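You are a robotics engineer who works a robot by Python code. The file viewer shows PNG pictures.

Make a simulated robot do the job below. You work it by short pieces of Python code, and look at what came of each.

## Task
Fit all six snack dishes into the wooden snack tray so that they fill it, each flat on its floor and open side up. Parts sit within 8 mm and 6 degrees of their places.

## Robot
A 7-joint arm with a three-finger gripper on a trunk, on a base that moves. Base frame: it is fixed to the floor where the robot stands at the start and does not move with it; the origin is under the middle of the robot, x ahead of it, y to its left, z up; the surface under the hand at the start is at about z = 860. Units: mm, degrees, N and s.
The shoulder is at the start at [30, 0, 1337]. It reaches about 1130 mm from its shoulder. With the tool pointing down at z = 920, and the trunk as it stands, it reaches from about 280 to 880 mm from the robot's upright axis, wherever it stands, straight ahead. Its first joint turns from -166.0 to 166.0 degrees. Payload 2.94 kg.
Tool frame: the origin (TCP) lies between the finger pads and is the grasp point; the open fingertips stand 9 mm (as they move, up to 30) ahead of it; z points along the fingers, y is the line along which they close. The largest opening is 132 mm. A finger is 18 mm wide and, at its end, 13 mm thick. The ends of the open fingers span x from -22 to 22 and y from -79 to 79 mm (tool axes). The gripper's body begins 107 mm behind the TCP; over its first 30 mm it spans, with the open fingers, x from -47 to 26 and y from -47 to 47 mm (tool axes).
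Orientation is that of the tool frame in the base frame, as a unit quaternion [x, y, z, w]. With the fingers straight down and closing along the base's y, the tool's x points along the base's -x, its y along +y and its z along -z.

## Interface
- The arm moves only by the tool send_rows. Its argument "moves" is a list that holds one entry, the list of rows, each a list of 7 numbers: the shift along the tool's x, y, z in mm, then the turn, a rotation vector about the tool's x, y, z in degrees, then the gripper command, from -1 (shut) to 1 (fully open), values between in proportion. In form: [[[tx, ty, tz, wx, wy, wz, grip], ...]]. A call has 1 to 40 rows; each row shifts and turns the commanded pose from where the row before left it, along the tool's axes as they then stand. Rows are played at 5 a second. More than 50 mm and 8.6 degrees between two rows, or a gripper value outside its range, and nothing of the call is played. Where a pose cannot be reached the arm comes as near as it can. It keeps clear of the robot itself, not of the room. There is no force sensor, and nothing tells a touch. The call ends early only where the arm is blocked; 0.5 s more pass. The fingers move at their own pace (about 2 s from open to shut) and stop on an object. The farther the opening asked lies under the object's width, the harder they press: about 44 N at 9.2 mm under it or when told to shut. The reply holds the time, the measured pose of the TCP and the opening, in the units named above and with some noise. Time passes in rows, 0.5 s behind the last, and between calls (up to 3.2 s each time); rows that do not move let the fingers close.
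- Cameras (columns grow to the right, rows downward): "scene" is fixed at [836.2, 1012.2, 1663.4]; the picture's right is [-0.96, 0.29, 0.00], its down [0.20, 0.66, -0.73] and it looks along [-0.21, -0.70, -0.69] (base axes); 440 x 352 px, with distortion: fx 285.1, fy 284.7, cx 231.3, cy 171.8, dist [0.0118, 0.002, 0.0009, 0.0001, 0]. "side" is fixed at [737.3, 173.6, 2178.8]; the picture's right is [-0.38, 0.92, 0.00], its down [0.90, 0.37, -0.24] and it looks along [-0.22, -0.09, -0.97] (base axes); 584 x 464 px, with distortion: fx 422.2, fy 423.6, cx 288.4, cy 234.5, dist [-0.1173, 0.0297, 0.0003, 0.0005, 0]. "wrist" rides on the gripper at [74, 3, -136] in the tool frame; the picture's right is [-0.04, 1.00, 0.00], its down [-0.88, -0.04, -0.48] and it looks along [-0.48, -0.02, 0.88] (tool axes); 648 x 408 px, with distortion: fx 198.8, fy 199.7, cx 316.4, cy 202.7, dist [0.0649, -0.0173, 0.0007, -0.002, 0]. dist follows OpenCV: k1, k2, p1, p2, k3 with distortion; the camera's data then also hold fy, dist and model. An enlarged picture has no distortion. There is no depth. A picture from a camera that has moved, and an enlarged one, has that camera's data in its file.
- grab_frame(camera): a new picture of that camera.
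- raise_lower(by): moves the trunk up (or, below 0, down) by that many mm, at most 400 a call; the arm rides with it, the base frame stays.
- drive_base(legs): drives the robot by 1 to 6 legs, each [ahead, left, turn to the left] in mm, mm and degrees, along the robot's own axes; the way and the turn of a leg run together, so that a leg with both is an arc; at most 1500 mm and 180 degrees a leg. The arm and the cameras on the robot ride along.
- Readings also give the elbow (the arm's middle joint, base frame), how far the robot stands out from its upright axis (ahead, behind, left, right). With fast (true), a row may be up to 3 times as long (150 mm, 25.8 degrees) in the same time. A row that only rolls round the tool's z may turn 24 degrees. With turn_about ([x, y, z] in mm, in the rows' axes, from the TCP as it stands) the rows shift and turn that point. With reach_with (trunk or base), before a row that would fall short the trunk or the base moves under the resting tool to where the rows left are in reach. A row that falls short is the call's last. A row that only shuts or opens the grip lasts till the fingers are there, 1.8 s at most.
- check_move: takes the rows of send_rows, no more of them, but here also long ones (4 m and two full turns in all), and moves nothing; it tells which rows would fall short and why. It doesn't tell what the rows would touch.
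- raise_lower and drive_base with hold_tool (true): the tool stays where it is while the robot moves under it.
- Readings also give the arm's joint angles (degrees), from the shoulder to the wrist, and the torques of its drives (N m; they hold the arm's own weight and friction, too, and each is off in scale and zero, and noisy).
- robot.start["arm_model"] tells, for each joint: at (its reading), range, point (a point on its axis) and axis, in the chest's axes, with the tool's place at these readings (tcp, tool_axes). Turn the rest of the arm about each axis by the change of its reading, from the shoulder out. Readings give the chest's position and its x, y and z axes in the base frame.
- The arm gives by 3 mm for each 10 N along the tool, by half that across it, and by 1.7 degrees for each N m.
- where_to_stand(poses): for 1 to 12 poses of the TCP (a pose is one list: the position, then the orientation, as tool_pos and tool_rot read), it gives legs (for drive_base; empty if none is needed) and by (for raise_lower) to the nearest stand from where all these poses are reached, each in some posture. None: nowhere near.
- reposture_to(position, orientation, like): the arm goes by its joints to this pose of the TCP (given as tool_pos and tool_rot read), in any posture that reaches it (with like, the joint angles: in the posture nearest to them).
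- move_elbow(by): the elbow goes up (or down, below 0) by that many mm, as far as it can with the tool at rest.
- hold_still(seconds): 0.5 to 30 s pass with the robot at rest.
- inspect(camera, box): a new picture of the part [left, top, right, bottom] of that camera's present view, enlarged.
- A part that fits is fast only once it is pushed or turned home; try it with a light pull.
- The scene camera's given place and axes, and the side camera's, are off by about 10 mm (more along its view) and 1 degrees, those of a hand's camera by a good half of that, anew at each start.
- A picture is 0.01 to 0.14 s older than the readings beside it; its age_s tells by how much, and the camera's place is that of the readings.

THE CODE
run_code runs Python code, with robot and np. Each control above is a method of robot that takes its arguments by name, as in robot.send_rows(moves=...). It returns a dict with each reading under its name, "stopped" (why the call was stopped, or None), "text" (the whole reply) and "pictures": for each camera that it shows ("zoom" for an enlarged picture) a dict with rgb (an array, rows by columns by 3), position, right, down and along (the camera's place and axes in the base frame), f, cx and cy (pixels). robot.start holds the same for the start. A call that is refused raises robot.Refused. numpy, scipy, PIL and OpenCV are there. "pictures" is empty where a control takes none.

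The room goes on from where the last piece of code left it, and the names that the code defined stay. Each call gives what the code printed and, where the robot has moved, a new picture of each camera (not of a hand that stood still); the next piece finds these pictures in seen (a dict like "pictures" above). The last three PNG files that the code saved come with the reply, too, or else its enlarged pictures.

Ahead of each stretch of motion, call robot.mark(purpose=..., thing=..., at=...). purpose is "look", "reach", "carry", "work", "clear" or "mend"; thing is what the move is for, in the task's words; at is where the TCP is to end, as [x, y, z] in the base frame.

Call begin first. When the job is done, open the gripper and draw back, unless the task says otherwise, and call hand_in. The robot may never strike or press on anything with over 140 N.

Request:
begin()

```text
The code runs in /workdir/runs/start0.
t: 0.0
tool_pos: [275.9, -447.7, 1161.1]
tool_rot: [0.0, 1.0, 0.0, -0.001]
width: 132.1
joint angles: [61.4, 6.5, 32.0, 99.1, 0.0, 42.2, -61.4]
joint torques: [0.08, -24.6, -29.66, -9.4, 0.07, 0.29, 0.15]
elbow: [124.0, -172.6, 1707.9]
trunk travel left (down, up): [-401.0, 139.0]
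robot x, y, heading: [0.8, -2.0, 0.0]
stands out: [337.0, 270.0, 270.0, 536.0]
chest position: [2.5, -2.8, 1335.9]
chest axes: [[1.0, 0.0, -0.0023], [0.0, 1.0, 0.0023], [0.0023, -0.0023, 1.0]]
at 0 s; pictures: scene, wrist, side
```

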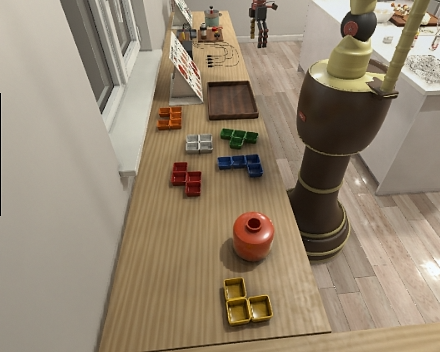

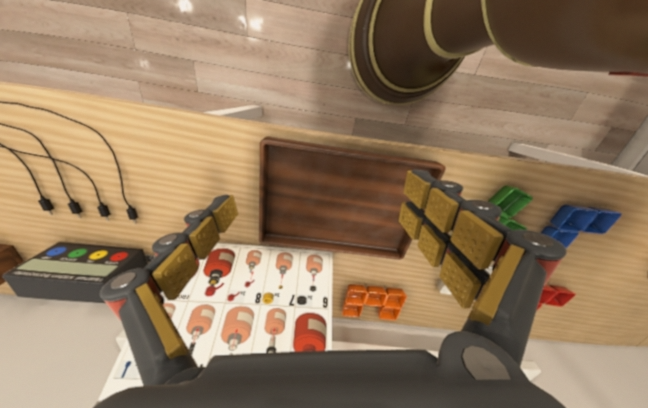

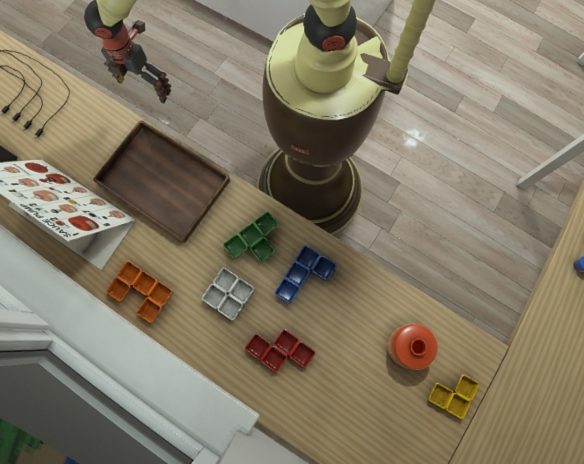

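```python
import json, cv2
from PIL import Image
print(robot.start.keys())
for k,v in robot.start.items():
    if k not in('pictures',): print(k, v)
for c,p in robot.start['pictures'].items():
    print(c,{k:(v if k!='rgb' else v.shape) for k,v in p.items()})
Z={}
def zoom(name,cam,box):
    r=robot.inspect(camera=cam,box=box)
    p=r['pictures']['zoom']; Z[name]=p
    Image.fromarray(p['rgb']).save(name+'.png')
    print(name,{k:(v if k!='rgb' else v.shape) for k,v in p.items()})
    return p
zoom('tray','side',[85,110,240,250])
zoom('mid','side',[190,200,350,380])
zoom('yel','side',[380,315,500,430])
```

```text
dict_keys(['stopped', 'text', 't', 'tool_pos', 'tool_rot', 'width', 'joint angles', 'joint torques', 'elbow', 'trunk travel left (down, up)', 'robot x, y, heading', 'stands out', 'chest position', 'chest axes', 'pictures', 'arm_model'])
stopped None
text t: 0.0
tool_pos: [275.9, -447.7, 1161.1]
tool_rot: [0.0, 1.0, 0.0, -0.001]
width: 132.1
joint angles: [61.4, 6.5, 32.0, 99.1, 0.0, 42.2, -61.4]
joint torques: [0.08, -24.6, -29.66, -9.4, 0.07, 0.29, 0.15]
elbow: [124.0, -172.6, 1707.9]
trunk travel left (down, up): [-401.0, 139.0]
robot x, y, heading: [0.8, -2.0, 0.0]
stands out: [337.0, 270.0, 270.0, 536.0]
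chest position: [2.5, -2.8, 1335.9]
chest axes: [[1.0, 0.0, -0.0023], [0.0, 1.0, 0.0023], [0.0023, -0.0023, 1.0]]
t 0.0
tool_pos [275.9, -447.7, 1161.1]
tool_rot [0.0, 1.0, 0.0, -0.001]
width 132.1
joint angles [61.4, 6.5, 32.0, 99.1, 0.0, 42.2, -61.4]
joint torques [0.08, -24.6, -29.66, -9.4, 0.07, 0.29, 0.15]
elbow [124.0, -172.6, 1707.9]
trunk travel left (down, up) [-401.0, 139.0]
robot x, y, heading [0.8, -2.0, 0.0]
stands out [337.0, 270.0, 270.0, 536.0]
chest position [2.5, -2.8, 1335.9]
chest axes [[1.0, 0.0, -0.0023], [0.0, 1.0, 0.0023], [0.0023, -0.0023, 1.0]]
arm_model {'at': [61.41, 6.54, 32.04, 99.11, 0.04, 42.21, -61.44], 'range': [[-164.0, 164.0], [-84.0, 118.0], [-26.0, 95.0], [2.0, 147.0], [-164.0, 164.0], [-115.0, 115.0], [-172.0, 172.0]], 'point': [[27.4, 2.6, -176.9], [26.9, 3.0, 1.1], [38.6, -18.8, 223.4], [120.6, -169.5, 372.7], [178.0, -274.7, 303.4], [268.9, -441.1, 96.4], [269.2, -441.3, 26.4]], 'axis': [[0.0023, -0.0023, -1.0], [0.878, 0.4786, 0.0009], [0.878, 0.4786, 0.0009], [0.878, 0.4786, 0.0009], [0.3238, -0.5927, -0.7374], [0.8783, 0.4781, 0.0014], [0.0035, -0.0036, -1.0]], 'slides': [False, False, False, False, False, False, False], 'tcp': [269.9, -442.0, -171.6], 'tool_axes': [[-1.0, 0.0, -0.0035], [0.0, 1.0, -0.0036], [0.0035, -0.0036, -1.0]]}
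scene {'position': array([ 836.2, 1012.2, 1663.4]), 'right': array([-0.958 ,  0.2868,  0.    ]), 'down': array([ 0.1969,  0.6576, -0.7272]), 'along': array([-0.2086, -0.6967, -0.6864]), 'f': 285.1, 'cx': 231.3, 'cy': 171.8, 'fy': 284.7, 'dist': array([0.0118, 0.002 , 0.0009, 0.0001, 0.    ]), 'model': 'radial', 'age_s': 0.094, 'rgb': (352, 440, 3)}
wrist {'position': array([ 201.1, -444.9, 1296.9]), 'right': array([0.0427, 0.9991, 0.0021]), 'down': array([ 0.8796, -0.0386,  0.4741]), 'along': array([ 0.4737, -0.0184, -0.8804]), 'f': 198.8, 'cx': 316.4, 'cy': 202.7, 'fy': 199.7, 'dist': array([ 0.0649, -0.0173,  0.0007, -0.002 ,  0.    ]), 'model': 'radial', 'age_s': 0.047, 'rgb': (408, 648, 3)}
side {'position': array([ 737.3,  173.6, 2178.8]), 'right': array([-0.3838,  0.9234,  0.    ]), 'down': array([ 0.897 ,  0.3728, -0.2374]), 'along': array([-0.2192, -0.0911, -0.9714]), 'f': 422.2, 'cx': 288.4, 'cy': 234.5, 'fy': 423.6, 'dist': array([-0.1173,  0.0297,  0.0003,  0.0005,  0.    ]), 'model': 'radial', 'age_s': 0.082, 'rgb': (464, 584, 3)}
tray {'position': array([ 737.3,  173.6, 2178.8]), 'right': array([-0.3838,  0.9234,  0.    ]), 'down': array([ 0.897 ,  0.3728, -0.2374]), 'along': array([-0.2192, -0.0911, -0.9714]), 'f': 1346.7, 'cx': 706.4, 'cy': 411.3, 'age_s': 0.082, 'rgb': (462, 584, 3)}
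mid {'position': array([ 737.3,  173.6, 2178.8]), 'right': array([-0.3838,  0.9234,  0.    ]), 'down': array([ 0.897 ,  0.3728, -0.2374]), 'along': array([-0.2192, -0.0911, -0.9714]), 'f': 1067.9, 'cx': 339.9, 'cy': 87.7, 'age_s': 0.082, 'rgb': (462, 584, 3)}
yel {'position': array([ 737.3,  173.6, 2178.8]), 'right': array([-0.3838,  0.9234,  0.    ]), 'down': array([ 0.897 ,  0.3728, -0.2374]), 'along': array([-0.2192, -0.0911, -0.9714]), 'f': 1566.9, 'cx': -293.4, 'cy': -300.5, 'age_s': 0.082, 'rgb': (462, 584, 3)}
at 0 s; pictures: tray.png, mid.png, yel.png
```

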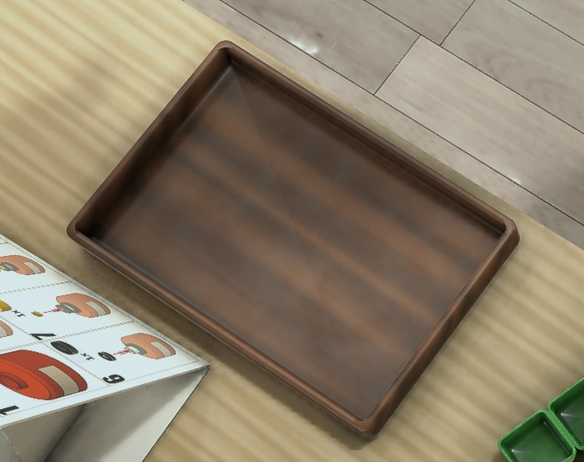

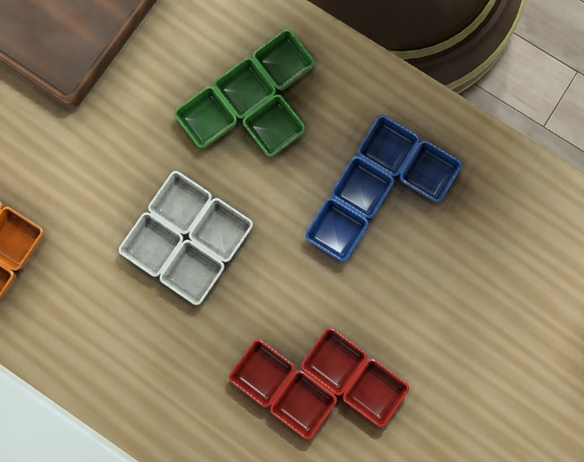

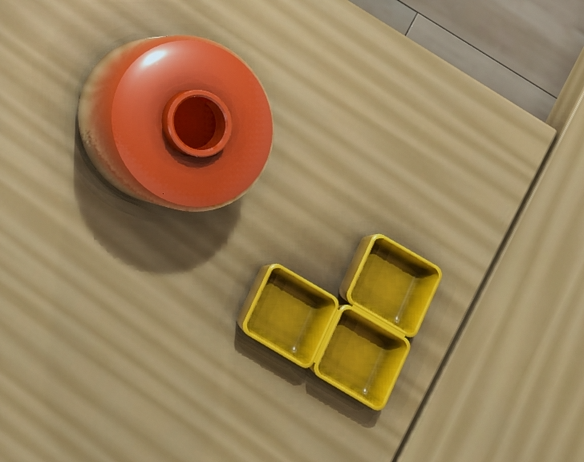

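```python
zoom('s_or','side',[95,250,185,335])
zoom('s_gr','side',[205,200,295,275])
zoom('s_bl','side',[262,235,352,312])
```

```text
s_or {'position': array([ 737.3,  173.6, 2178.8]), 'right': array([-0.3838,  0.9234,  0.    ]), 'down': array([ 0.897 ,  0.3728, -0.2374]), 'along': array([-0.2192, -0.0911, -0.9714]), 'f': 2223.1, 'cx': 1091.9, 'cy': -82.2, 'age_s': 0.082, 'rgb': (462, 584, 3)}
s_gr {'position': array([ 737.3,  173.6, 2178.8]), 'right': array([-0.3838,  0.9234,  0.    ]), 'down': array([ 0.897 ,  0.3728, -0.2374]), 'along': array([-0.2192, -0.0911, -0.9714]), 'f': 2594.0, 'cx': 529.3, 'cy': 212.5, 'age_s': 0.082, 'rgb': (462, 584, 3)}
s_bl {'position': array([ 737.3,  173.6, 2178.8]), 'right': array([-0.3838,  0.9234,  0.    ]), 'down': array([ 0.897 ,  0.3728, -0.2374]), 'along': array([-0.2192, -0.0911, -0.9714]), 'f': 2527.6, 'cx': 179.8, 'cy': -3.3, 'age_s': 0.082, 'rgb': (462, 584, 3)}
at 0 s; pictures: s_or.png, s_gr.png, s_bl.png
```

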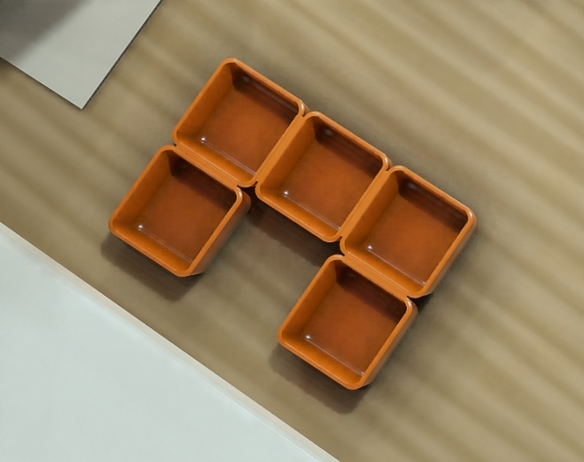

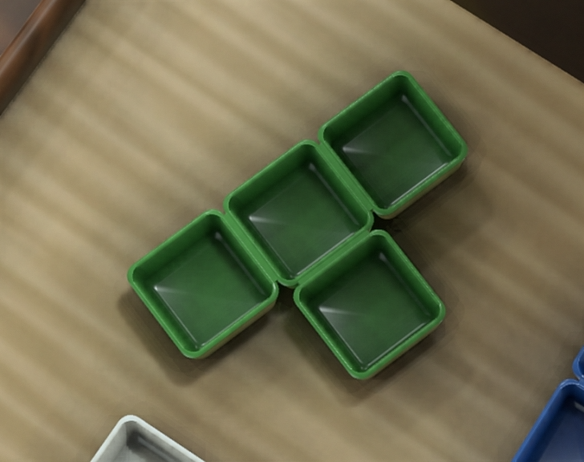

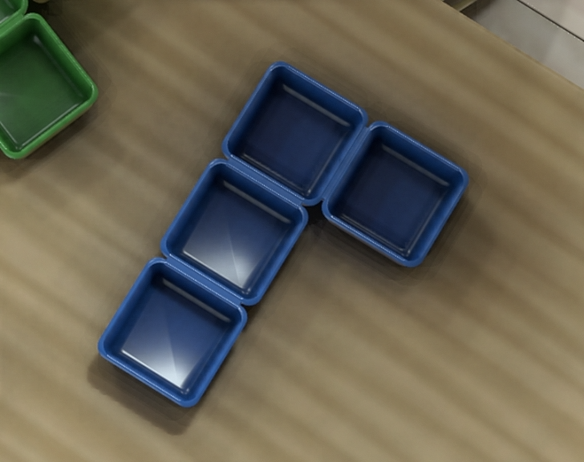

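```python
zoom('s_wh','side',[183,255,273,330])
zoom('s_re','side',[235,315,325,390])
zoom('s_ye','side',[410,360,500,435])
```

```text
s_wh {'position': array([ 737.3,  173.6, 2178.8]), 'right': array([-0.3838,  0.9234,  0.    ]), 'down': array([ 0.897 ,  0.3728, -0.2374]), 'along': array([-0.2192, -0.0911, -0.9714]), 'f': 2566.5, 'cx': 663.5, 'cy': -124.4, 'age_s': 0.082, 'rgb': (462, 584, 3)}
s_re {'position': array([ 737.3,  173.6, 2178.8]), 'right': array([-0.3838,  0.9234,  0.    ]), 'down': array([ 0.897 ,  0.3728, -0.2374]), 'along': array([-0.2192, -0.0911, -0.9714]), 'f': 2527.6, 'cx': 343.4, 'cy': -482.5, 'age_s': 0.082, 'rgb': (462, 584, 3)}
s_ye {'position': array([ 737.3,  173.6, 2178.8]), 'right': array([-0.3838,  0.9234,  0.    ]), 'down': array([ 0.897 ,  0.3728, -0.2374]), 'along': array([-0.2192, -0.0911, -0.9714]), 'f': 2340.2, 'cx': -670.5, 'cy': -707.1, 'age_s': 0.082, 'rgb': (462, 584, 3)}
at 0 s; pictures: s_wh.png, s_re.png, s_ye.png
```

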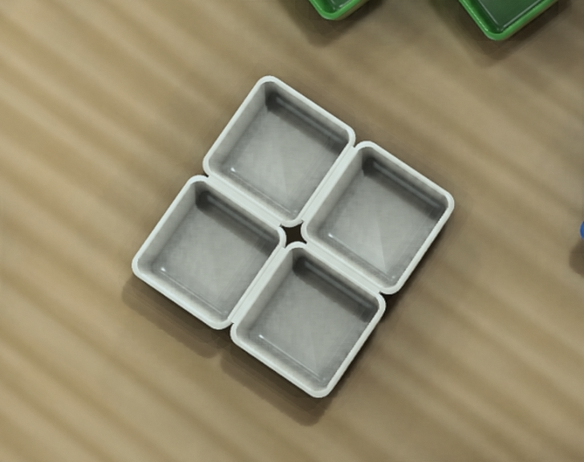

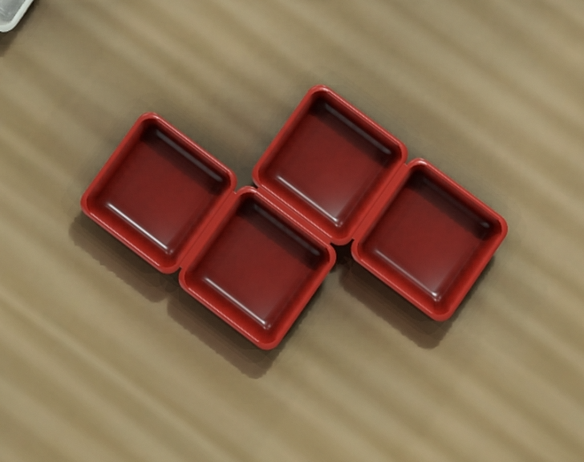

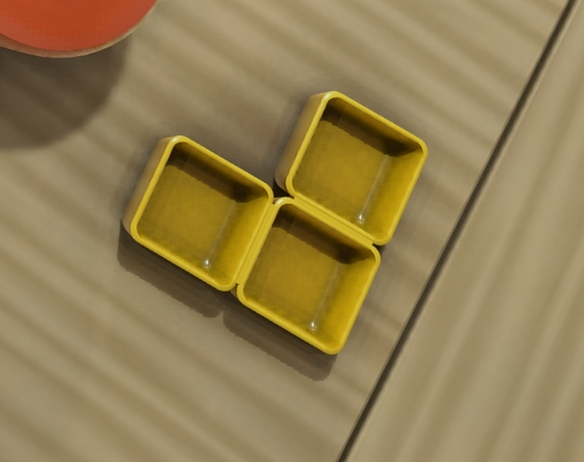

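```python
zoom('c_tray','scene',[190,70,270,130])
zoom('c_mid','scene',[150,95,275,200])
zoom('c_ye','scene',[205,265,290,335])
```

```text
c_tray {'position': array([ 836.2, 1012.2, 1663.4]), 'right': array([-0.958 ,  0.2868,  0.    ]), 'down': array([ 0.1969,  0.6576, -0.7272]), 'along': array([-0.2086, -0.6967, -0.6864]), 'f': 1568.3, 'cx': 227.0, 'cy': 570.5, 'age_s': 0.094, 'rgb': (351, 440, 3)}
c_mid {'position': array([ 836.2, 1012.2, 1663.4]), 'right': array([-0.958 ,  0.2868,  0.    ]), 'down': array([ 0.1969,  0.6576, -0.7272]), 'along': array([-0.2086, -0.6967, -0.6864]), 'f': 950.9, 'cx': 282.5, 'cy': 256.4, 'age_s': 0.094, 'rgb': (351, 440, 3)}
c_ye {'position': array([ 836.2, 1012.2, 1663.4]), 'right': array([-0.958 ,  0.2868,  0.    ]), 'down': array([ 0.1969,  0.6576, -0.7272]), 'along': array([-0.2086, -0.6967, -0.6864]), 'f': 1440.0, 'cx': 138.3, 'cy': -470.0, 'age_s': 0.094, 'rgb': (351, 440, 3)}
at 0 s; pictures: c_tray.png, c_mid.png, c_ye.png
```

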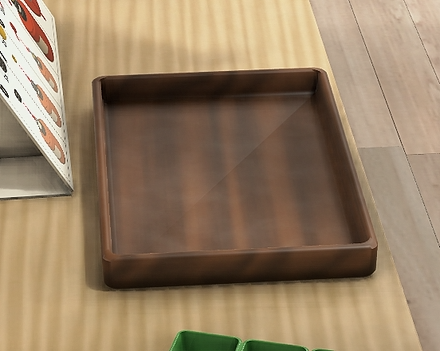

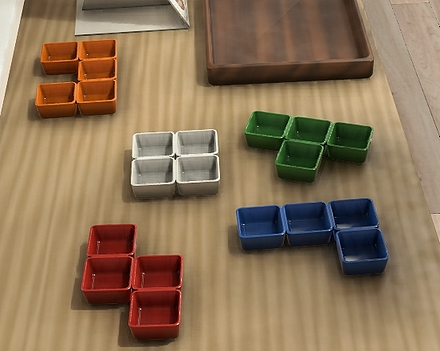

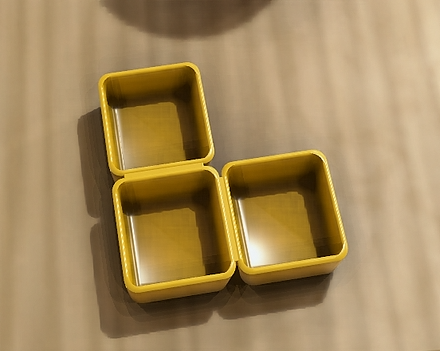

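```python
zoom('w_tray','wrist',[245,120,465,270])
zoom('w_or','wrist',[325,265,425,335])
zoom('w_gb','wrist',[470,170,640,320])
```

```text
w_tray {'position': array([ 201.1, -444.9, 1296.9]), 'right': array([0.0427, 0.9991, 0.0021]), 'down': array([ 0.8796, -0.0386,  0.4741]), 'along': array([ 0.4737, -0.0184, -0.8804]), 'f': 552.3, 'cx': 220.7, 'cy': 226.1, 'age_s': 0.047, 'rgb': (411, 648, 3)}
w_or {'position': array([ 201.1, -444.9, 1296.9]), 'right': array([0.0427, 0.9991, 0.0021]), 'down': array([ 0.8796, -0.0386,  0.4741]), 'along': array([ 0.4737, -0.0184, -0.8804]), 'f': 1205.5, 'cx': -25.0, 'cy': -368.0, 'age_s': 0.047, 'rgb': (411, 648, 3)}
w_gb {'position': array([ 201.1, -444.9, 1296.9]), 'right': array([0.0427, 0.9991, 0.0021]), 'down': array([ 0.8796, -0.0386,  0.4741]), 'along': array([ 0.4737, -0.0184, -0.8804]), 'f': 568.0, 'cx': -332.7, 'cy': 90.4, 'age_s': 0.047, 'rgb': (411, 648, 3)}
at 0 s; pictures: w_tray.png, w_or.png, w_gb.png
```

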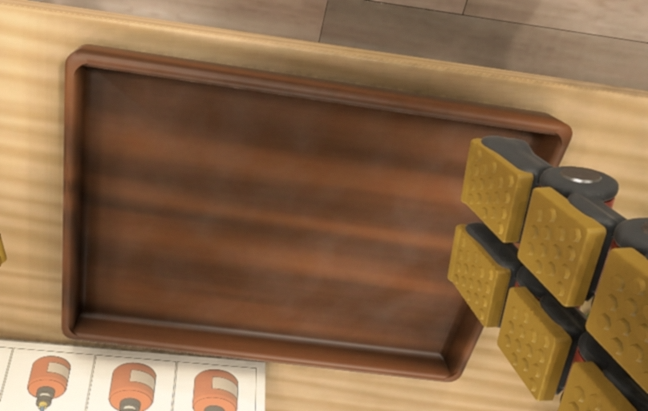

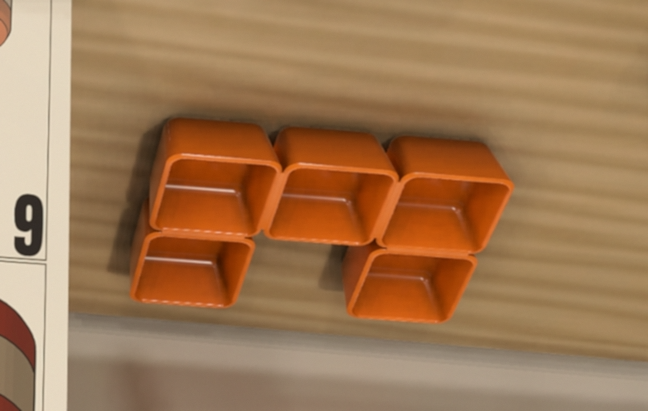

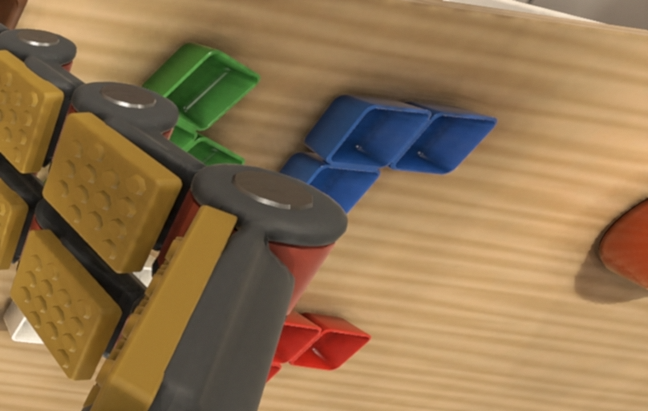

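```python
from scipy.spatial.transform import Rotation as Rot
from scipy.optimize import least_squares
from scipy.ndimage import map_coordinates
def camR(p): 
    R=np.array([p['right'],p['down'],p['along']],float)
    u,s,vt=np.linalg.svd(R); return u@vt
def proj(p,X):
    X=np.asarray(X,float); Xc=(X-np.array(p['position']))@camR(p).T
    x=Xc[...,0]/Xc[...,2]; y=Xc[...,1]/Xc[...,2]
    if 'dist' in p and p['dist'] is not None:
        k1,k2,p1,p2,k3=p['dist']; r2=x*x+y*y; k=1+k1*r2+k2*r2**2+k3*r2**3
        x,y=x*k+2*p1*x*y+p2*(r2+2*x*x), y*k+p1*(r2+2*y*y)+2*p2*x*y
    return np.stack([p['f']*x+p['cx'],p.get('fy',p['f'])*y+p['cy']],-1)
def ray(p,uv):
    uv=np.asarray(uv,float).reshape(-1,2)
    if 'dist' in p:
        K=np.array([[p['f'],0,p['cx']],[0,p.get('fy',p['f']),p['cy']],[0,0,1]])
        n=cv2.undistortPoints(uv.reshape(-1,1,2),K,np.array(p['dist'],float)).reshape(-1,2)
    else: n=(uv-[p['cx'],p['cy']])/p['f']
    d=np.c_[n,np.ones(len(n))]@camR(p)
    return d/np.linalg.norm(d,axis=1,keepdims=True)
def bp(p,uv,z):
    d=ray(p,uv); o=np.array(p['position']); return o+d*((z-o[2])/d[:,2])[:,None]
def ortho(p,x0,x1,y0,y1,z,res=1.0):
    # rows: x growing downward, cols: y growing right
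    xs=np.arange(x0,x1,res); ys=np.arange(y0,y1,res)
    X=np.stack(list(np.meshgrid(xs,ys,indexing='ij'))+[np.full((len(xs),len(ys)),z)],-1)
    uv=proj(p,X).astype(np.float32)
    return cv2.remap(p['rgb'],uv[...,0],uv[...,1],cv2.INTER_CUBIC)
np.set_printoptions(precision=1,suppress=True,linewidth=160)
S=robot.start['pictures']
im=ortho(S['side'],200,900,-700,800,890,1.25)
for x in range(200,900,100): cv2.line(im,(0,int((x-200)/1.25)),(10,int((x-200)/1.25)),(0,0,255)); cv2.putText(im,str(x),(12,int((x-200)/1.25)+5),0,0.4,(0,0,255))
for y in range(-700,800,100): cv2.line(im,(int((y+700)/1.25),0),(int((y+700)/1.25),10),(0,0,255)); cv2.putText(im,str(y),(int((y+700)/1.25)-10,22),0,0.4,(0,0,255))
Image.fromarray(im).save('o.png')
print(bp(Z['tray'],[[224,38],[521,225],[371,438],[64,231]],890))
print(bp(Z['c_tray'],[[327,68],[378,248],[104,259],[92,77]],890))
print(bp(Z['w_tray'],[[65,52],[576,126],[458,382],[61,339]],890))
print(bp(Z['s_or'],[[229,54],[480,213],[358,394],[105,227]],890))
print(bp(Z['w_or'],[[166,152],[518,180],[443,323],[128,302]],890))
```

```text
[[ 267.1 -573.9  890. ]
 [ 338.4 -196.9  890. ]
 [ 597.6 -240.6  890. ]
 [ 523.  -624.   890. ]]
[[ 268.6 -504.3  890. ]
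 [ 344.5 -146.4  890. ]
 [ 590.  -200.4  890. ]
 [ 518.3 -556.8  890. ]]
[[ 273.9 -558.6  890. ]
 [ 345.2 -178.7  890. ]
 [ 605.1 -226.7  890. ]
 [ 533.8 -608.4  890. ]]
[[ 717.3 -384.2  890. ]
 [ 744.4 -206.5  890. ]
 [ 862.9 -224.9  890. ]
 [ 834.7 -402.8  890. ]]
[[ 719.  -370.7  890. ]
 [ 748.2 -191.2  890. ]
 [ 866.8 -212.4  890. ]
 [ 839.8 -387.5  890. ]]
at 0 s; pictures: o.png
```

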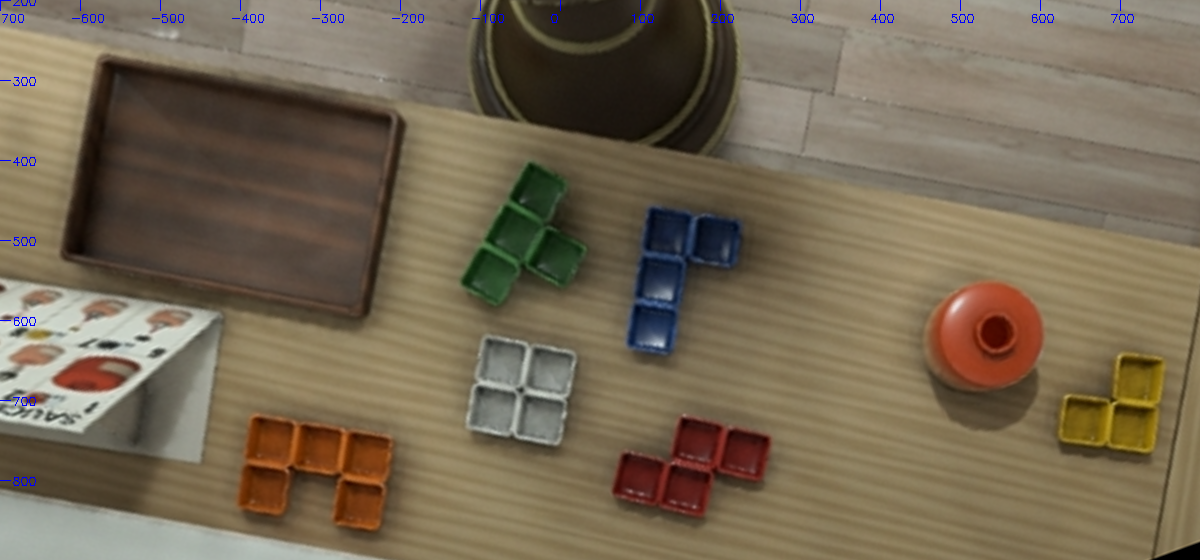

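```python
P={'orange':[(0,0),(0,1),(0,2),(1,0),(1,2)],'green':[(0,0),(1,0),(2,0),(1,1)],'blue':[(0,0),(0,1),(1,0),(2,0)],
   'white':[(0,0),(0,1),(1,0),(1,1)],'red':[(0,1),(0,2),(1,0),(1,1)],'yellow':[(0,1),(1,0),(1,1)]}
def rotc(c,k):
    for _ in range(k%4): c=[(-y,x) for x,y in c]
    return c
sols=[]
def solve(free,left,acc):
    if not left: sols.append(dict(acc)); return
    t=min(free)
    for n in left:
        seenS=set()
        for k in range(4):
            c=rotc(P[n],k); m=min(c); cc=[(x-m[0]+t[0],y-m[1]+t[1]) for x,y in c]
            fs=frozenset(cc)
            if fs in seenS: continue
            seenS.add(fs)
            if fs<=free: solve(free-fs,[l for l in left if l!=n],acc+[(n,(k,cc))])
solve({(i,j) for i in range(4) for j in range(6)},list(P),[])
print(len(sols))
for si,s in enumerate(sols):
    g=[['.']*6 for _ in range(4)]
    for n,(k,cc) in s.items():
        for x,y in cc: g[x][y]=n[0].upper()
    print(si,{n:[0,90,180,-90][s[n][0]] for n in P}); print('\n'.join(' '.join(r) for r in g))
zoom('s_hand','side',[75,0,195,110])
zoom('c_sign','scene',[90,20,230,190])
zoom('s_sign','side',[0,140,200,400])
```

```text
2
0 {'orange': 0, 'green': 90, 'blue': 180, 'white': 0, 'red': 90, 'yellow': -90}
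W W B O O O
W W B O R O
Y B B G R R
Y Y G G G R
1 {'orange': 180, 'green': -90, 'blue': 0, 'white': 0, 'red': 90, 'yellow': 90}
R G G G Y Y
R R G B B Y
O R O B W W
O O O B W W
s_hand {'position': array([ 737.3,  173.6, 2178.8]), 'right': array([-0.4,  0.9,  0. ]), 'down': array([ 0.9,  0.4, -0.2]), 'along': array([-0.2, -0.1, -1. ]), 'f': 1577.0, 'cx': 895.2, 'cy': 933.1, 'age_s': 0.082, 'rgb': (462, 584, 3)}
c_sign {'position': array([ 836.2, 1012.2, 1663.4]), 'right': array([-1. ,  0.3,  0. ]), 'down': array([ 0.2,  0.7, -0.7]), 'along': array([-0.2, -0.7, -0.7]), 'f': 588.7, 'cx': 366.7, 'cy': 313.1, 'age_s': 0.094, 'rgb': (351, 440, 3)}
s_sign {'position': array([ 737.3,  173.6, 2178.8]), 'right': array([-0.4,  0.9,  0. ]), 'down': array([ 0.9,  0.4, -0.2]), 'along': array([-0.2, -0.1, -1. ]), 'f': 703.4, 'cx': 543.5, 'cy': 166.8, 'age_s': 0.082, 'rgb': (462, 584, 3)}
at 0 s; pictures: s_hand.png, c_sign.png, s_sign.png
```

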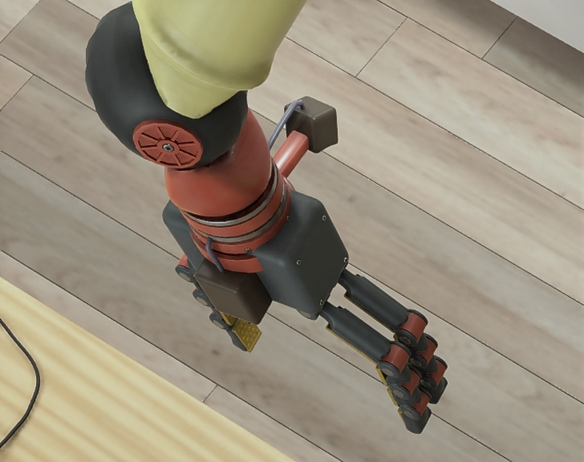

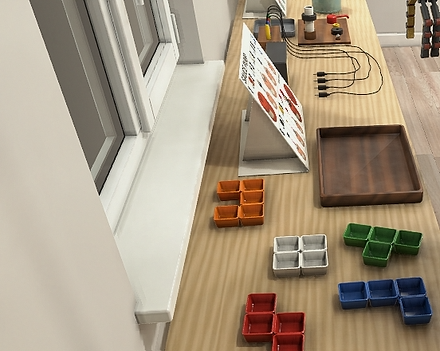

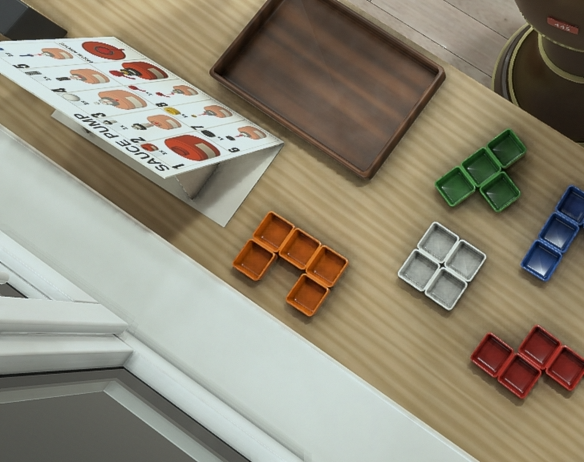

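```python
np.set_printoptions(precision=2,suppress=True,linewidth=160)
def R2(a): 
    a=np.radians(a); return np.array([[np.cos(a),-np.sin(a)],[np.sin(a),np.cos(a)]])
# first poses from cup-rim centres in the rectified side picture (pixel -> mm)
cen={'orange':[(271,440),(319,448),(366,456),(263,488),(359,504)],'green':[(539,191),(515,234),(491,277),(558,257)],
 'blue':[(668,232),(716,240),(660,280),(652,329)],'white':[(504,362),(551,370),(494,409),(541,418)],
 'red':[(698,442),(745,454),(640,478),(686,490)],'yellow':[(1139,378),(1085,419),(1133,426)]}
pose={}
for n in P:
    q=np.array([(200+1.25*v,-700+1.25*u) for u,v in cen[n]]); c=np.array(P[n],float)
    r=least_squares(lambda x:((c*x[3])@R2(x[2]).T+x[:2]-q).ravel(),[q[0,0],q[0,1],0,60])
    pose[n]=r.x[:3].copy(); print(n,r.x,np.abs(r.fun).max())
def rect(p,ps,u0,u1,v0,v1,z,res=0.25):
    us=np.arange(u0,u1,res); vs=np.arange(v0,v1,res)
    U=np.stack(np.meshgrid(us,vs,indexing='ij'),-1)@R2(ps[2]).T+ps[:2]
    X=np.concatenate([U,np.full(U.shape[:2]+(1,),z)],-1)
    uv=proj(p,X).astype(np.float32)
    return cv2.remap(p['rgb'],uv[...,0],uv[...,1],cv2.INTER_CUBIC)
a=rect(Z['s_wh'],pose['white'],-40,100,-40,100,890,0.2)
b=rect(Z['s_ye'],pose['yellow'],-40,100,-40,100,890,0.2)
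Image.fromarray(np.hstack([a,b])).save('o.png')
zoom('c_wh','scene',[178,128,222,160])
zoom('c_or','scene',[150,100,194,135])
```

```text
orange [ 750.19 -361.3    -9.41   60.57] 0.7211538401846269
green [438.52 -26.59 -28.89  61.39] 0.6818181834969437
blue [490.   134.82  -9.31  61.25] 0.4464285750658519
white [651.87 -70.62 -11.08  60.18] 0.9375001127201585
red [738.75 113.75 -13.75  60.48] 0.6250000191263325
yellow [664.38 664.38  -7.75  60.24] 0.3125
c_wh {'position': array([ 836.2, 1012.2, 1663.4]), 'right': array([-0.96,  0.29,  0.  ]), 'down': array([ 0.2 ,  0.66, -0.73]), 'along': array([-0.21, -0.7 , -0.69]), 'f': 2855.0, 'cx': 533.1, 'cy': 453.9, 'age_s': 0.094, 'rgb': (351, 440, 3)}
c_or {'position': array([ 836.2, 1012.2, 1663.4]), 'right': array([-0.96,  0.29,  0.  ]), 'down': array([ 0.2 ,  0.66, -0.73]), 'along': array([-0.21, -0.7 , -0.69]), 'f': 2855.0, 'cx': 813.3, 'cy': 719.7, 'age_s': 0.094, 'rgb': (351, 440, 3)}
at 0 s; pictures: o.png, c_wh.png, c_or.png
```

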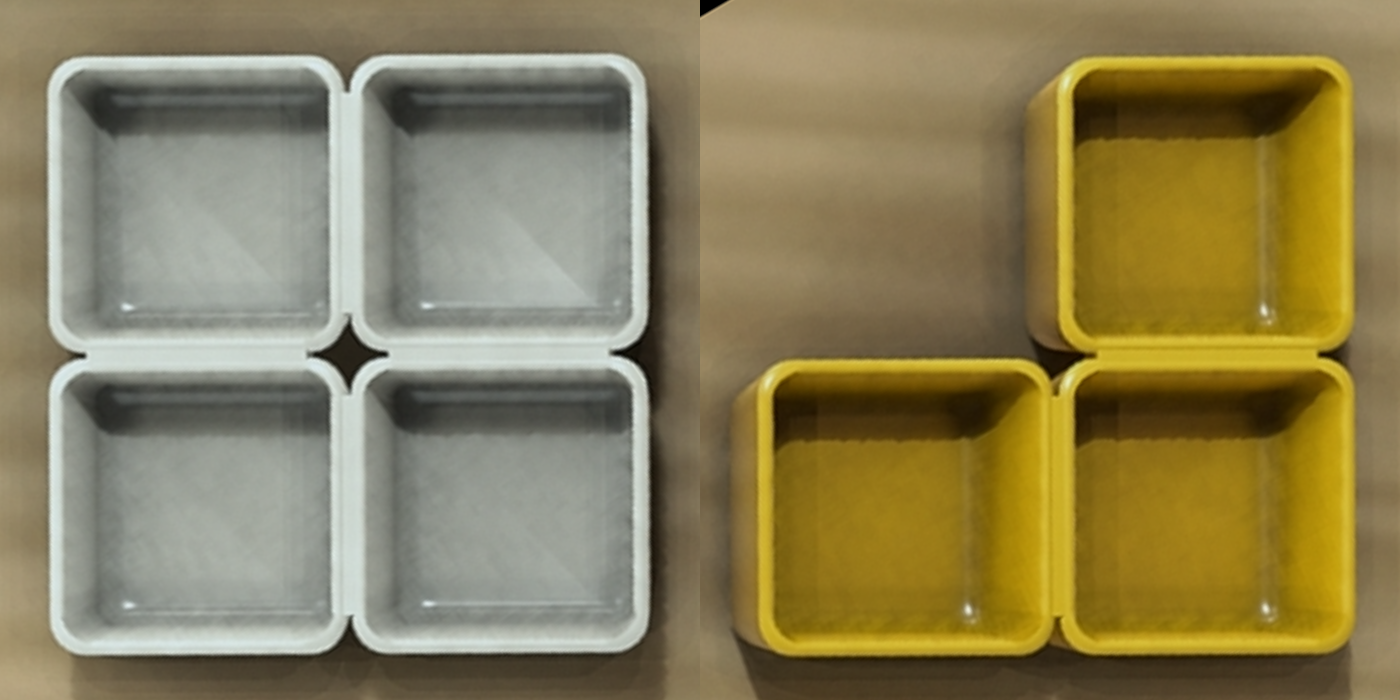

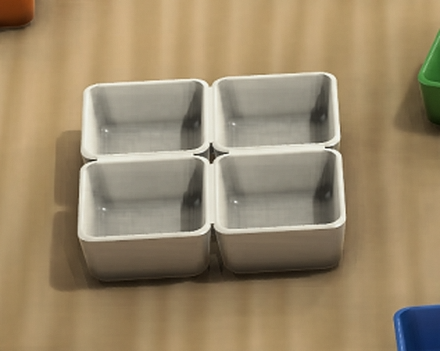

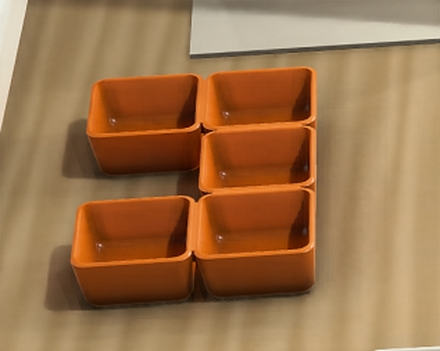

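```python
zoom('s_t1','side',[112,112,182,168]); zoom('s_t2','side',[175,150,245,206]); zoom('s_t3','side',[150,195,220,251]); zoom('s_t4','side',[85,150,155,206])
Image.fromarray(np.vstack([np.hstack([Z['s_t1']['rgb'],Z['s_t2']['rgb']]),np.hstack([Z['s_t4']['rgb'],Z['s_t3']['rgb']])])).save('o.png')
zoom('w_t1','wrist',[250,128,340,185]); zoom('w_t2','wrist',[370,148,460,205]); zoom('w_t3','wrist',[335,210,425,267]); zoom('w_t4','wrist',[250,200,340,257])
Image.fromarray(np.vstack([np.hstack([Z['w_t1']['rgb'],Z['w_t2']['rgb']]),np.hstack([Z['w_t4']['rgb'],Z['w_t3']['rgb']])])).save('o2.png')
zoom('c_t1','scene',[200,76,232,100]); zoom('c_t2','scene',[228,76,260,100]); zoom('c_t3','scene',[232,100,264,124]); zoom('c_t4','scene',[200,100,232,124])
Image.fromarray(np.vstack([np.hstack([Z['c_t1']['rgb'],Z['c_t2']['rgb']]),np.hstack([Z['c_t4']['rgb'],Z['c_t3']['rgb']])])).save('o3.png')
for f in ['o.png','o2.png','o3.png']: Image.open(f).save('v_'+f)
```

```text
s_t1 {'position': array([ 737.3,  173.6, 2178.8]), 'right': array([-0.38,  0.92,  0.  ]), 'down': array([ 0.9 ,  0.37, -0.24]), 'along': array([-0.22, -0.09, -0.97]), 'f': 3310.0, 'cx': 1427.3, 'cy': 987.5, 'age_s': 0.082, 'rgb': (462, 584, 3)}
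s_t2 {'position': array([ 737.3,  173.6, 2178.8]), 'right': array([-0.38,  0.92,  0.  ]), 'down': array([ 0.9 ,  0.37, -0.24]), 'along': array([-0.22, -0.09, -0.97]), 'f': 3427.3, 'cx': 935.2, 'cy': 693.4, 'age_s': 0.082, 'rgb': (462, 584, 3)}
s_t3 {'position': array([ 737.3,  173.6, 2178.8]), 'right': array([-0.38,  0.92,  0.  ]), 'down': array([ 0.9 ,  0.37, -0.24]), 'along': array([-0.22, -0.09, -0.97]), 'f': 3438.3, 'cx': 1143.1, 'cy': 325.8, 'age_s': 0.082, 'rgb': (462, 584, 3)}
s_t4 {'position': array([ 737.3,  173.6, 2178.8]), 'right': array([-0.38,  0.92,  0.  ]), 'down': array([ 0.9 ,  0.37, -0.24]), 'along': array([-0.22, -0.09, -0.97]), 'f': 3282.4, 'cx': 1634.1, 'cy': 681.1, 'age_s': 0.082, 'rgb': (462, 584, 3)}
w_t1 {'position': array([ 201.1, -444.9, 1296.9]), 'right': array([0.04, 1.  , 0.  ]), 'down': array([ 0.88, -0.04,  0.47]), 'along': array([ 0.47, -0.02, -0.88]), 'f': 1440.9, 'cx': 476.9, 'cy': 535.8, 'age_s': 0.047, 'rgb': (411, 648, 3)}
w_t2 {'position': array([ 201.1, -444.9, 1296.9]), 'right': array([0.04, 1.  , 0.  ]), 'down': array([ 0.88, -0.04,  0.47]), 'along': array([ 0.47, -0.02, -0.88]), 'f': 1449.8, 'cx': -381.8, 'cy': 393.8, 'age_s': 0.047, 'rgb': (411, 648, 3)}
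w_t3 {'position': array([ 201.1, -444.9, 1296.9]), 'right': array([0.04, 1.  , 0.  ]), 'down': array([ 0.88, -0.04,  0.47]), 'along': array([ 0.47, -0.02, -0.88]), 'f': 1447.3, 'cx': -133.5, 'cy': -52.1, 'age_s': 0.047, 'rgb': (411, 648, 3)}
w_t4 {'position': array([ 201.1, -444.9, 1296.9]), 'right': array([0.04, 1.  , 0.  ]), 'down': array([ 0.88, -0.04,  0.47]), 'along': array([ 0.47, -0.02, -0.88]), 'f': 1440.9, 'cx': 476.9, 'cy': 20.1, 'age_s': 0.047, 'rgb': (411, 648, 3)}
c_t1 {'position': array([ 836.2, 1012.2, 1663.4]), 'right': array([-0.96,  0.29,  0.  ]), 'down': array([ 0.2 ,  0.66, -0.73]), 'along': array([-0.21, -0.7 , -0.69]), 'f': 3922.8, 'cx': 430.7, 'cy': 1329.0, 'age_s': 0.094, 'rgb': (351, 440, 3)}
c_t2 {'position': array([ 836.2, 1012.2, 1663.4]), 'right': array([-0.96,  0.29,  0.  ]), 'down': array([ 0.2 ,  0.66, -0.73]), 'along': array([-0.21, -0.7 , -0.69]), 'f': 3922.8, 'cx': 45.7, 'cy': 1329.0, 'age_s': 0.094, 'rgb': (351, 440, 3)}
c_t3 {'position': array([ 836.2, 1012.2, 1663.4]), 'right': array([-0.96,  0.29,  0.  ]), 'down': array([ 0.2 ,  0.66, -0.73]), 'along': array([-0.21, -0.7 , -0.69]), 'f': 3912.6, 'cx': -9.2, 'cy': 996.6, 'age_s': 0.094, 'rgb': (351, 440, 3)}
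c_t4 {'position': array([ 836.2, 1012.2, 1663.4]), 'right': array([-0.96,  0.29,  0.  ]), 'down': array([ 0.2 ,  0.66, -0.73]), 'along': array([-0.21, -0.7 , -0.69]), 'f': 3922.8, 'cx': 430.7, 'cy': 998.7, 'age_s': 0.094, 'rgb': (351, 440, 3)}
at 0 s; pictures: v_o.png, v_o2.png, v_o3.png
```

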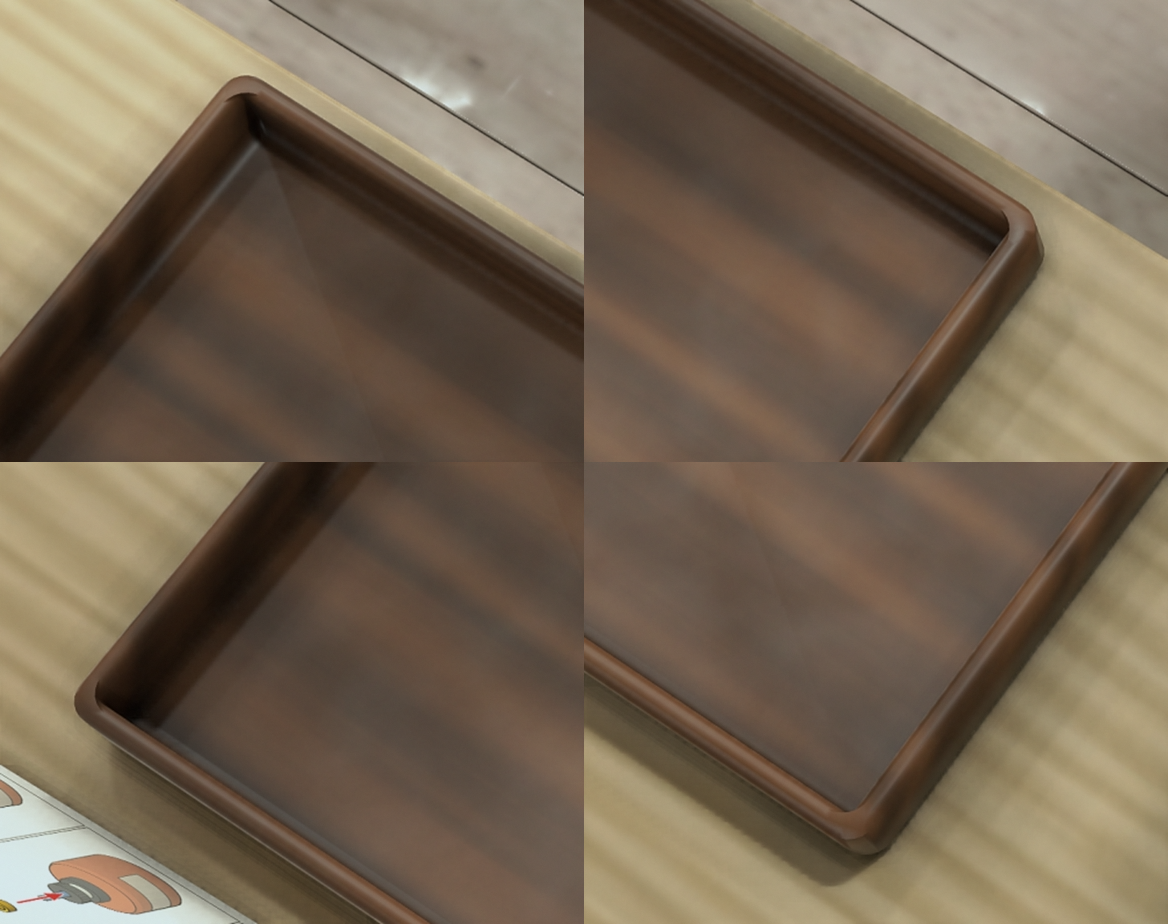

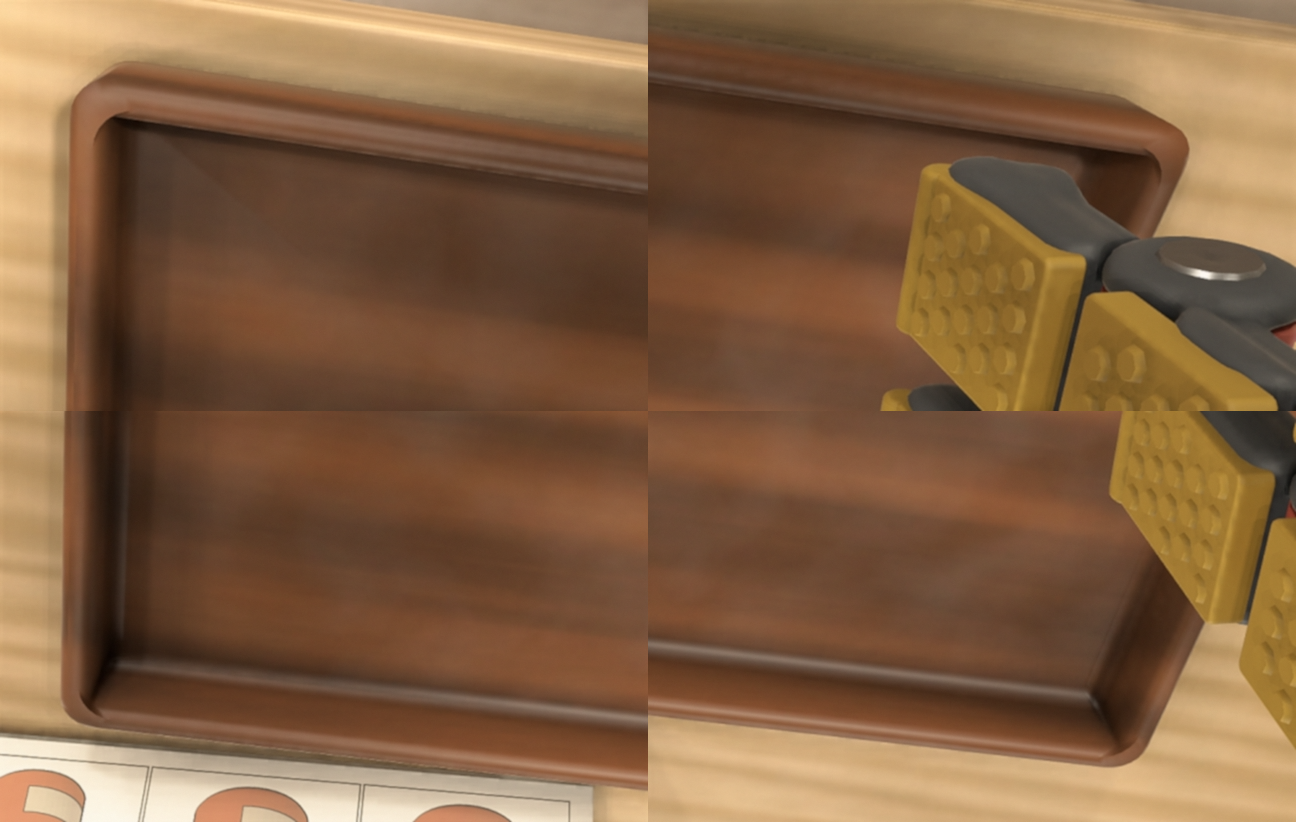

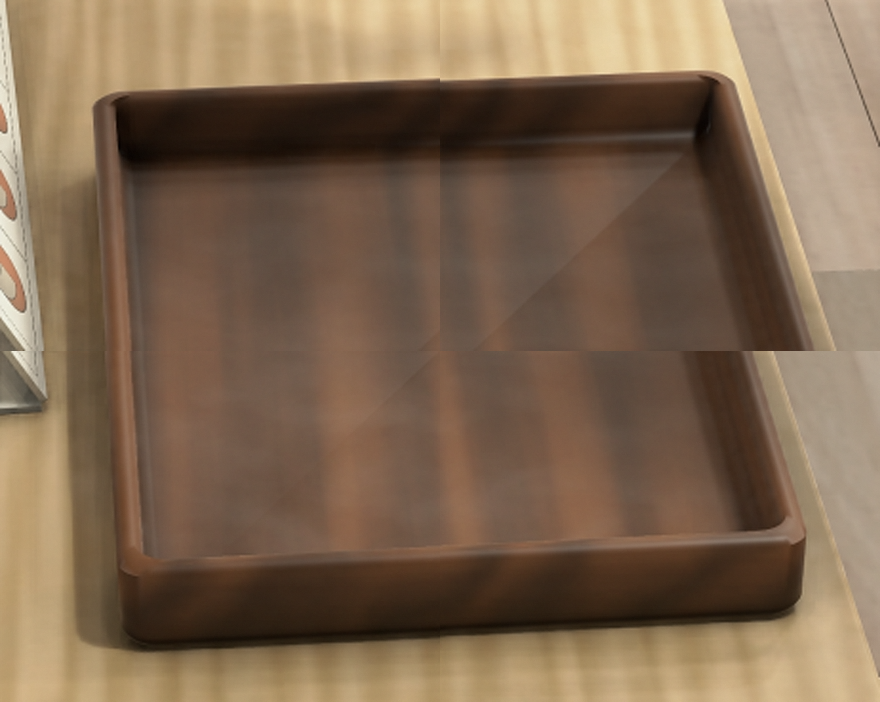

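```python
from scipy.ndimage import gaussian_filter, gaussian_filter1d
def zoom(name,cam,box,save=False):
    r=robot.inspect(camera=cam,box=[int(round(b)) for b in box])
    p=r['pictures']['zoom']; p['cam']=cam; p['shot']=SHOT[0]; Z[name]=p
    if 'tool_pos' in r: p['tool']=(np.array(r['tool_pos']),np.array(r['tool_rot']))
    if save: Image.fromarray(p['rgb']).save(name+'.png')
    return p
SHOT=[0]
for k,p in Z.items(): p['cam']={'s':'side','c':'scene','w':'wrist'}.get(k[0] if k[1]=='_' else 's'); p['shot']=0
par={}; prior={}
def addp(k,v,s): par[k]=np.atleast_1d(np.array(v,float)).copy(); prior[k]=(par[k].copy(),np.atleast_1d(np.array(s,float))*np.ones(len(par[k])))
addp('side',np.zeros(6),[8,8,14,.8,.8,.8]); addp('scene',np.zeros(6),[8,8,14,.8,.8,.8]); addp('wrist',np.zeros(6),[4,4,6,.5,.5,.5])
addp('zt',893,15); addp('z0',860,4); addp('cup',[60,29.3,26.4],[2,2,2])
addp('tray',[435,-395,-10.7],[50,50,10]); addp('trayd',[131,192,9,895],[10,10,3,15])
for n in P: addp(n,pose[n],[50,50,10])
def cam(p,pr=None):
    pr=pr or par
    d=pr[p['cam']].copy()
    k='shot%d'%p['shot']
    if p['cam']=='wrist' and k in pr: d=d+pr[k]
    R=camR(p); q=dict(p)
    q['position']=np.array(p['position'])+d[:3]@R
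    Rn=Rot.from_rotvec(np.radians(d[3:])).as_matrix().T@R
    q['right'],q['down'],q['along']=Rn
    return q
def loc(ps,u,z):
    u=np.asarray(u,float); xy=u@R2(ps[2]).T+ps[:2]
    return np.concatenate([xy,np.broadcast_to(z,xy.shape[:-1])[...,None]],-1)
PTS=[]  # (pic, func(par)->xyz, uv, sigma_mm)
def cupc(n,i): return lambda pr: loc(pr[n],np.array(P[n][i])*pr['cup'][0],pr['zt'][0])
def trayc(sx,sy): return lambda pr: loc(pr['tray'],[sx*(pr['trayd'][0]-pr['trayd'][2]*.5-2),sy*(pr['trayd'][1]-pr['trayd'][2]*.5-2)],pr['trayd'][3])
man={('s_or','orange'):[(239,122),(323,176),(408,231),(179,211),(348,322)],('s_gr','green'):[(393,144),(299,213),(203,284),(369,304)],
('s_bl','blue'):[(295,133),(395,194),(235,232),(172,332)],('s_wh','white'):[(279,151),(379,217),(208,252),(308,319)],
('s_re','red'):[(331,165),(430,239),(158,192),(258,268)],('s_ye','yellow'):[(357,167),(202,213),(308,276)],
('w_or','orange'):[(215,195),(331,204),(447,214),(193,270),(411,286)],
('c_or','orange'):[(261,97),(258,157),(255,222),(145,104),(133,232)],('c_wh','white'):[(276,111),(278,187),(147,118),(145,196)],
('c_ye','yellow'):[(285,210),(156,120),(174,230)],
('c_mid','green'):[(351,135),(309,129),(268,123),(299,153)],('c_mid','blue'):[(354,214),(361,244),(307,218),(260,221)],
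('c_mid','red'):[(158,271),(155,306),(112,239),(107,274)]}
for (k,n),L in man.items():
    for i,uv in enumerate(L): PTS.append((k,cupc(n,i),np.array(uv,float),1.0))
for k,s,uv in [('s_t1',(-1,-1),(245,85)),('s_t2',(-1,1),(1018-584,218)),('s_t3',(1,1),(858-584,829-462)),('s_t4',(1,-1),(87,703-462)),
  ('w_t1',(-1,-1),(97,110)),('w_t2',(-1,1),(1168-648,146)),('w_t3',(1,1),(1126-648,758-411)),('w_t4',(1,-1),(78,712-411)),
  ('c_t1',(1,-1),(110,99)),('c_t2',(-1,-1),(718-440,76)),('c_t3',(-1,1),(792-440,529-351)),('c_t4',(1,1),(135,564-351))]:
    PTS.append((k,trayc(*s),np.array(uv,float),1.5))
EDG=[] # (pic, func(par)->2x3, uv(n x2), sigma)
def BA(free=None,verbose=True):
    keys=[k for k in par if free is None or k in free]
    x0=np.concatenate([par[k] for k in keys])
    def unpack(x):
        pr=dict(par); i=0
        for k in keys: pr[k]=x[i:i+len(par[k])]; i+=len(par[k])
        return pr
    def f(x):
        pr=unpack(x); C={}; r=[]
        def gc(k):
            if k not in C: q=cam(Z[k],pr); C[k]=(q,camR(q))
            return C[k]
        for k,fn,uv,s in PTS:
            q,R=gc(k); Xc=R@(fn(pr)-q['position'])
            r+=list((Xc[:2]-(uv-[q['cx'],q['cy']])/q['f']*Xc[2])/s)
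        for k,fn,uv,s in EDG:
            q,R=gc(k); A=(fn(pr)-q['position'])@R.T
            nrm=np.array([A[0,1]*A[1,2]-A[0,2]*A[1,1],A[0,2]*A[1,0]-A[0,0]*A[1,2],A[0,0]*A[1,1]-A[0,1]*A[1,0]]); nrm/=np.sqrt(nrm@nrm)
            d=np.array([(uv[0]-q['cx'])/q['f'],(uv[1]-q['cy'])/q['f'],1])*A[:,2].mean()
            r.append(nrm@d/s)
        for k in keys: r+=list((pr[k]-prior[k][0])/prior[k][1])
        return np.array(r)
    res=least_squares(f,x0,loss='soft_l1',f_scale=1.5,x_scale='jac',max_nfev=25)
    pr=unpack(res.x)
    sd=np.sqrt(np.diag(np.linalg.inv(res.jac.T@res.jac))); i=0
    for k in keys:
        par[k]=pr[k].copy()
        if verbose: print(k,par[k],'+-',sd[i:i+len(par[k])])
        i+=len(par[k])
    n=2*len(PTS); print('rms pts',np.sqrt(np.mean(res.fun[:n]**2)) if n else 0,'edges',np.sqrt(np.mean(res.fun[n:n+len(EDG)]**2)) if EDG else 0, len(EDG))
    return res
res=BA()
```

```text
side [ 4.36  0.28  7.07 -0.23  0.1   0.08] +- [6.17 6.25 8.42 0.28 0.23 0.27]
scene [ -0.66 -10.92  -8.8    0.35  -0.51  -0.33] +- [ 6.3   6.71 10.16  0.13  0.21  0.22]
wrist [-0.3  -0.03  2.48  0.18 -0.37  0.15] +- [3.81 3.76 5.08 0.29 0.35 0.29]
zt [887.6] +- [5.85]
z0 [860.] +- [4.]
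cup [60.13 29.3  26.4 ] +- [0.47 2.   2.  ]
tray [ 435.12 -397.31  -10.91] +- [4.55 4.58 0.31]
trayd [130.31 189.89   9.13 894.32] +- [1.76 2.05 2.94 5.66]
orange [ 750.9  -349.8    -9.12] +- [5.4  4.84 0.39]
green [441.77 -17.69 -30.07] +- [4.31 4.53 0.56]
blue [493.35 143.74  -9.31] +- [4.41 4.88 0.53]
white [653.59 -62.9  -10.96] +- [4.74 4.51 0.6 ]
red [740.01 121.44 -13.5 ] +- [5.08 4.96 0.49]
yellow [668.31 670.88  -7.18] +- [5.67 7.65 0.65]
rms pts 0.528615823716603 edges 0 0
at 0 s; pictures: none, as the robot has not moved
```

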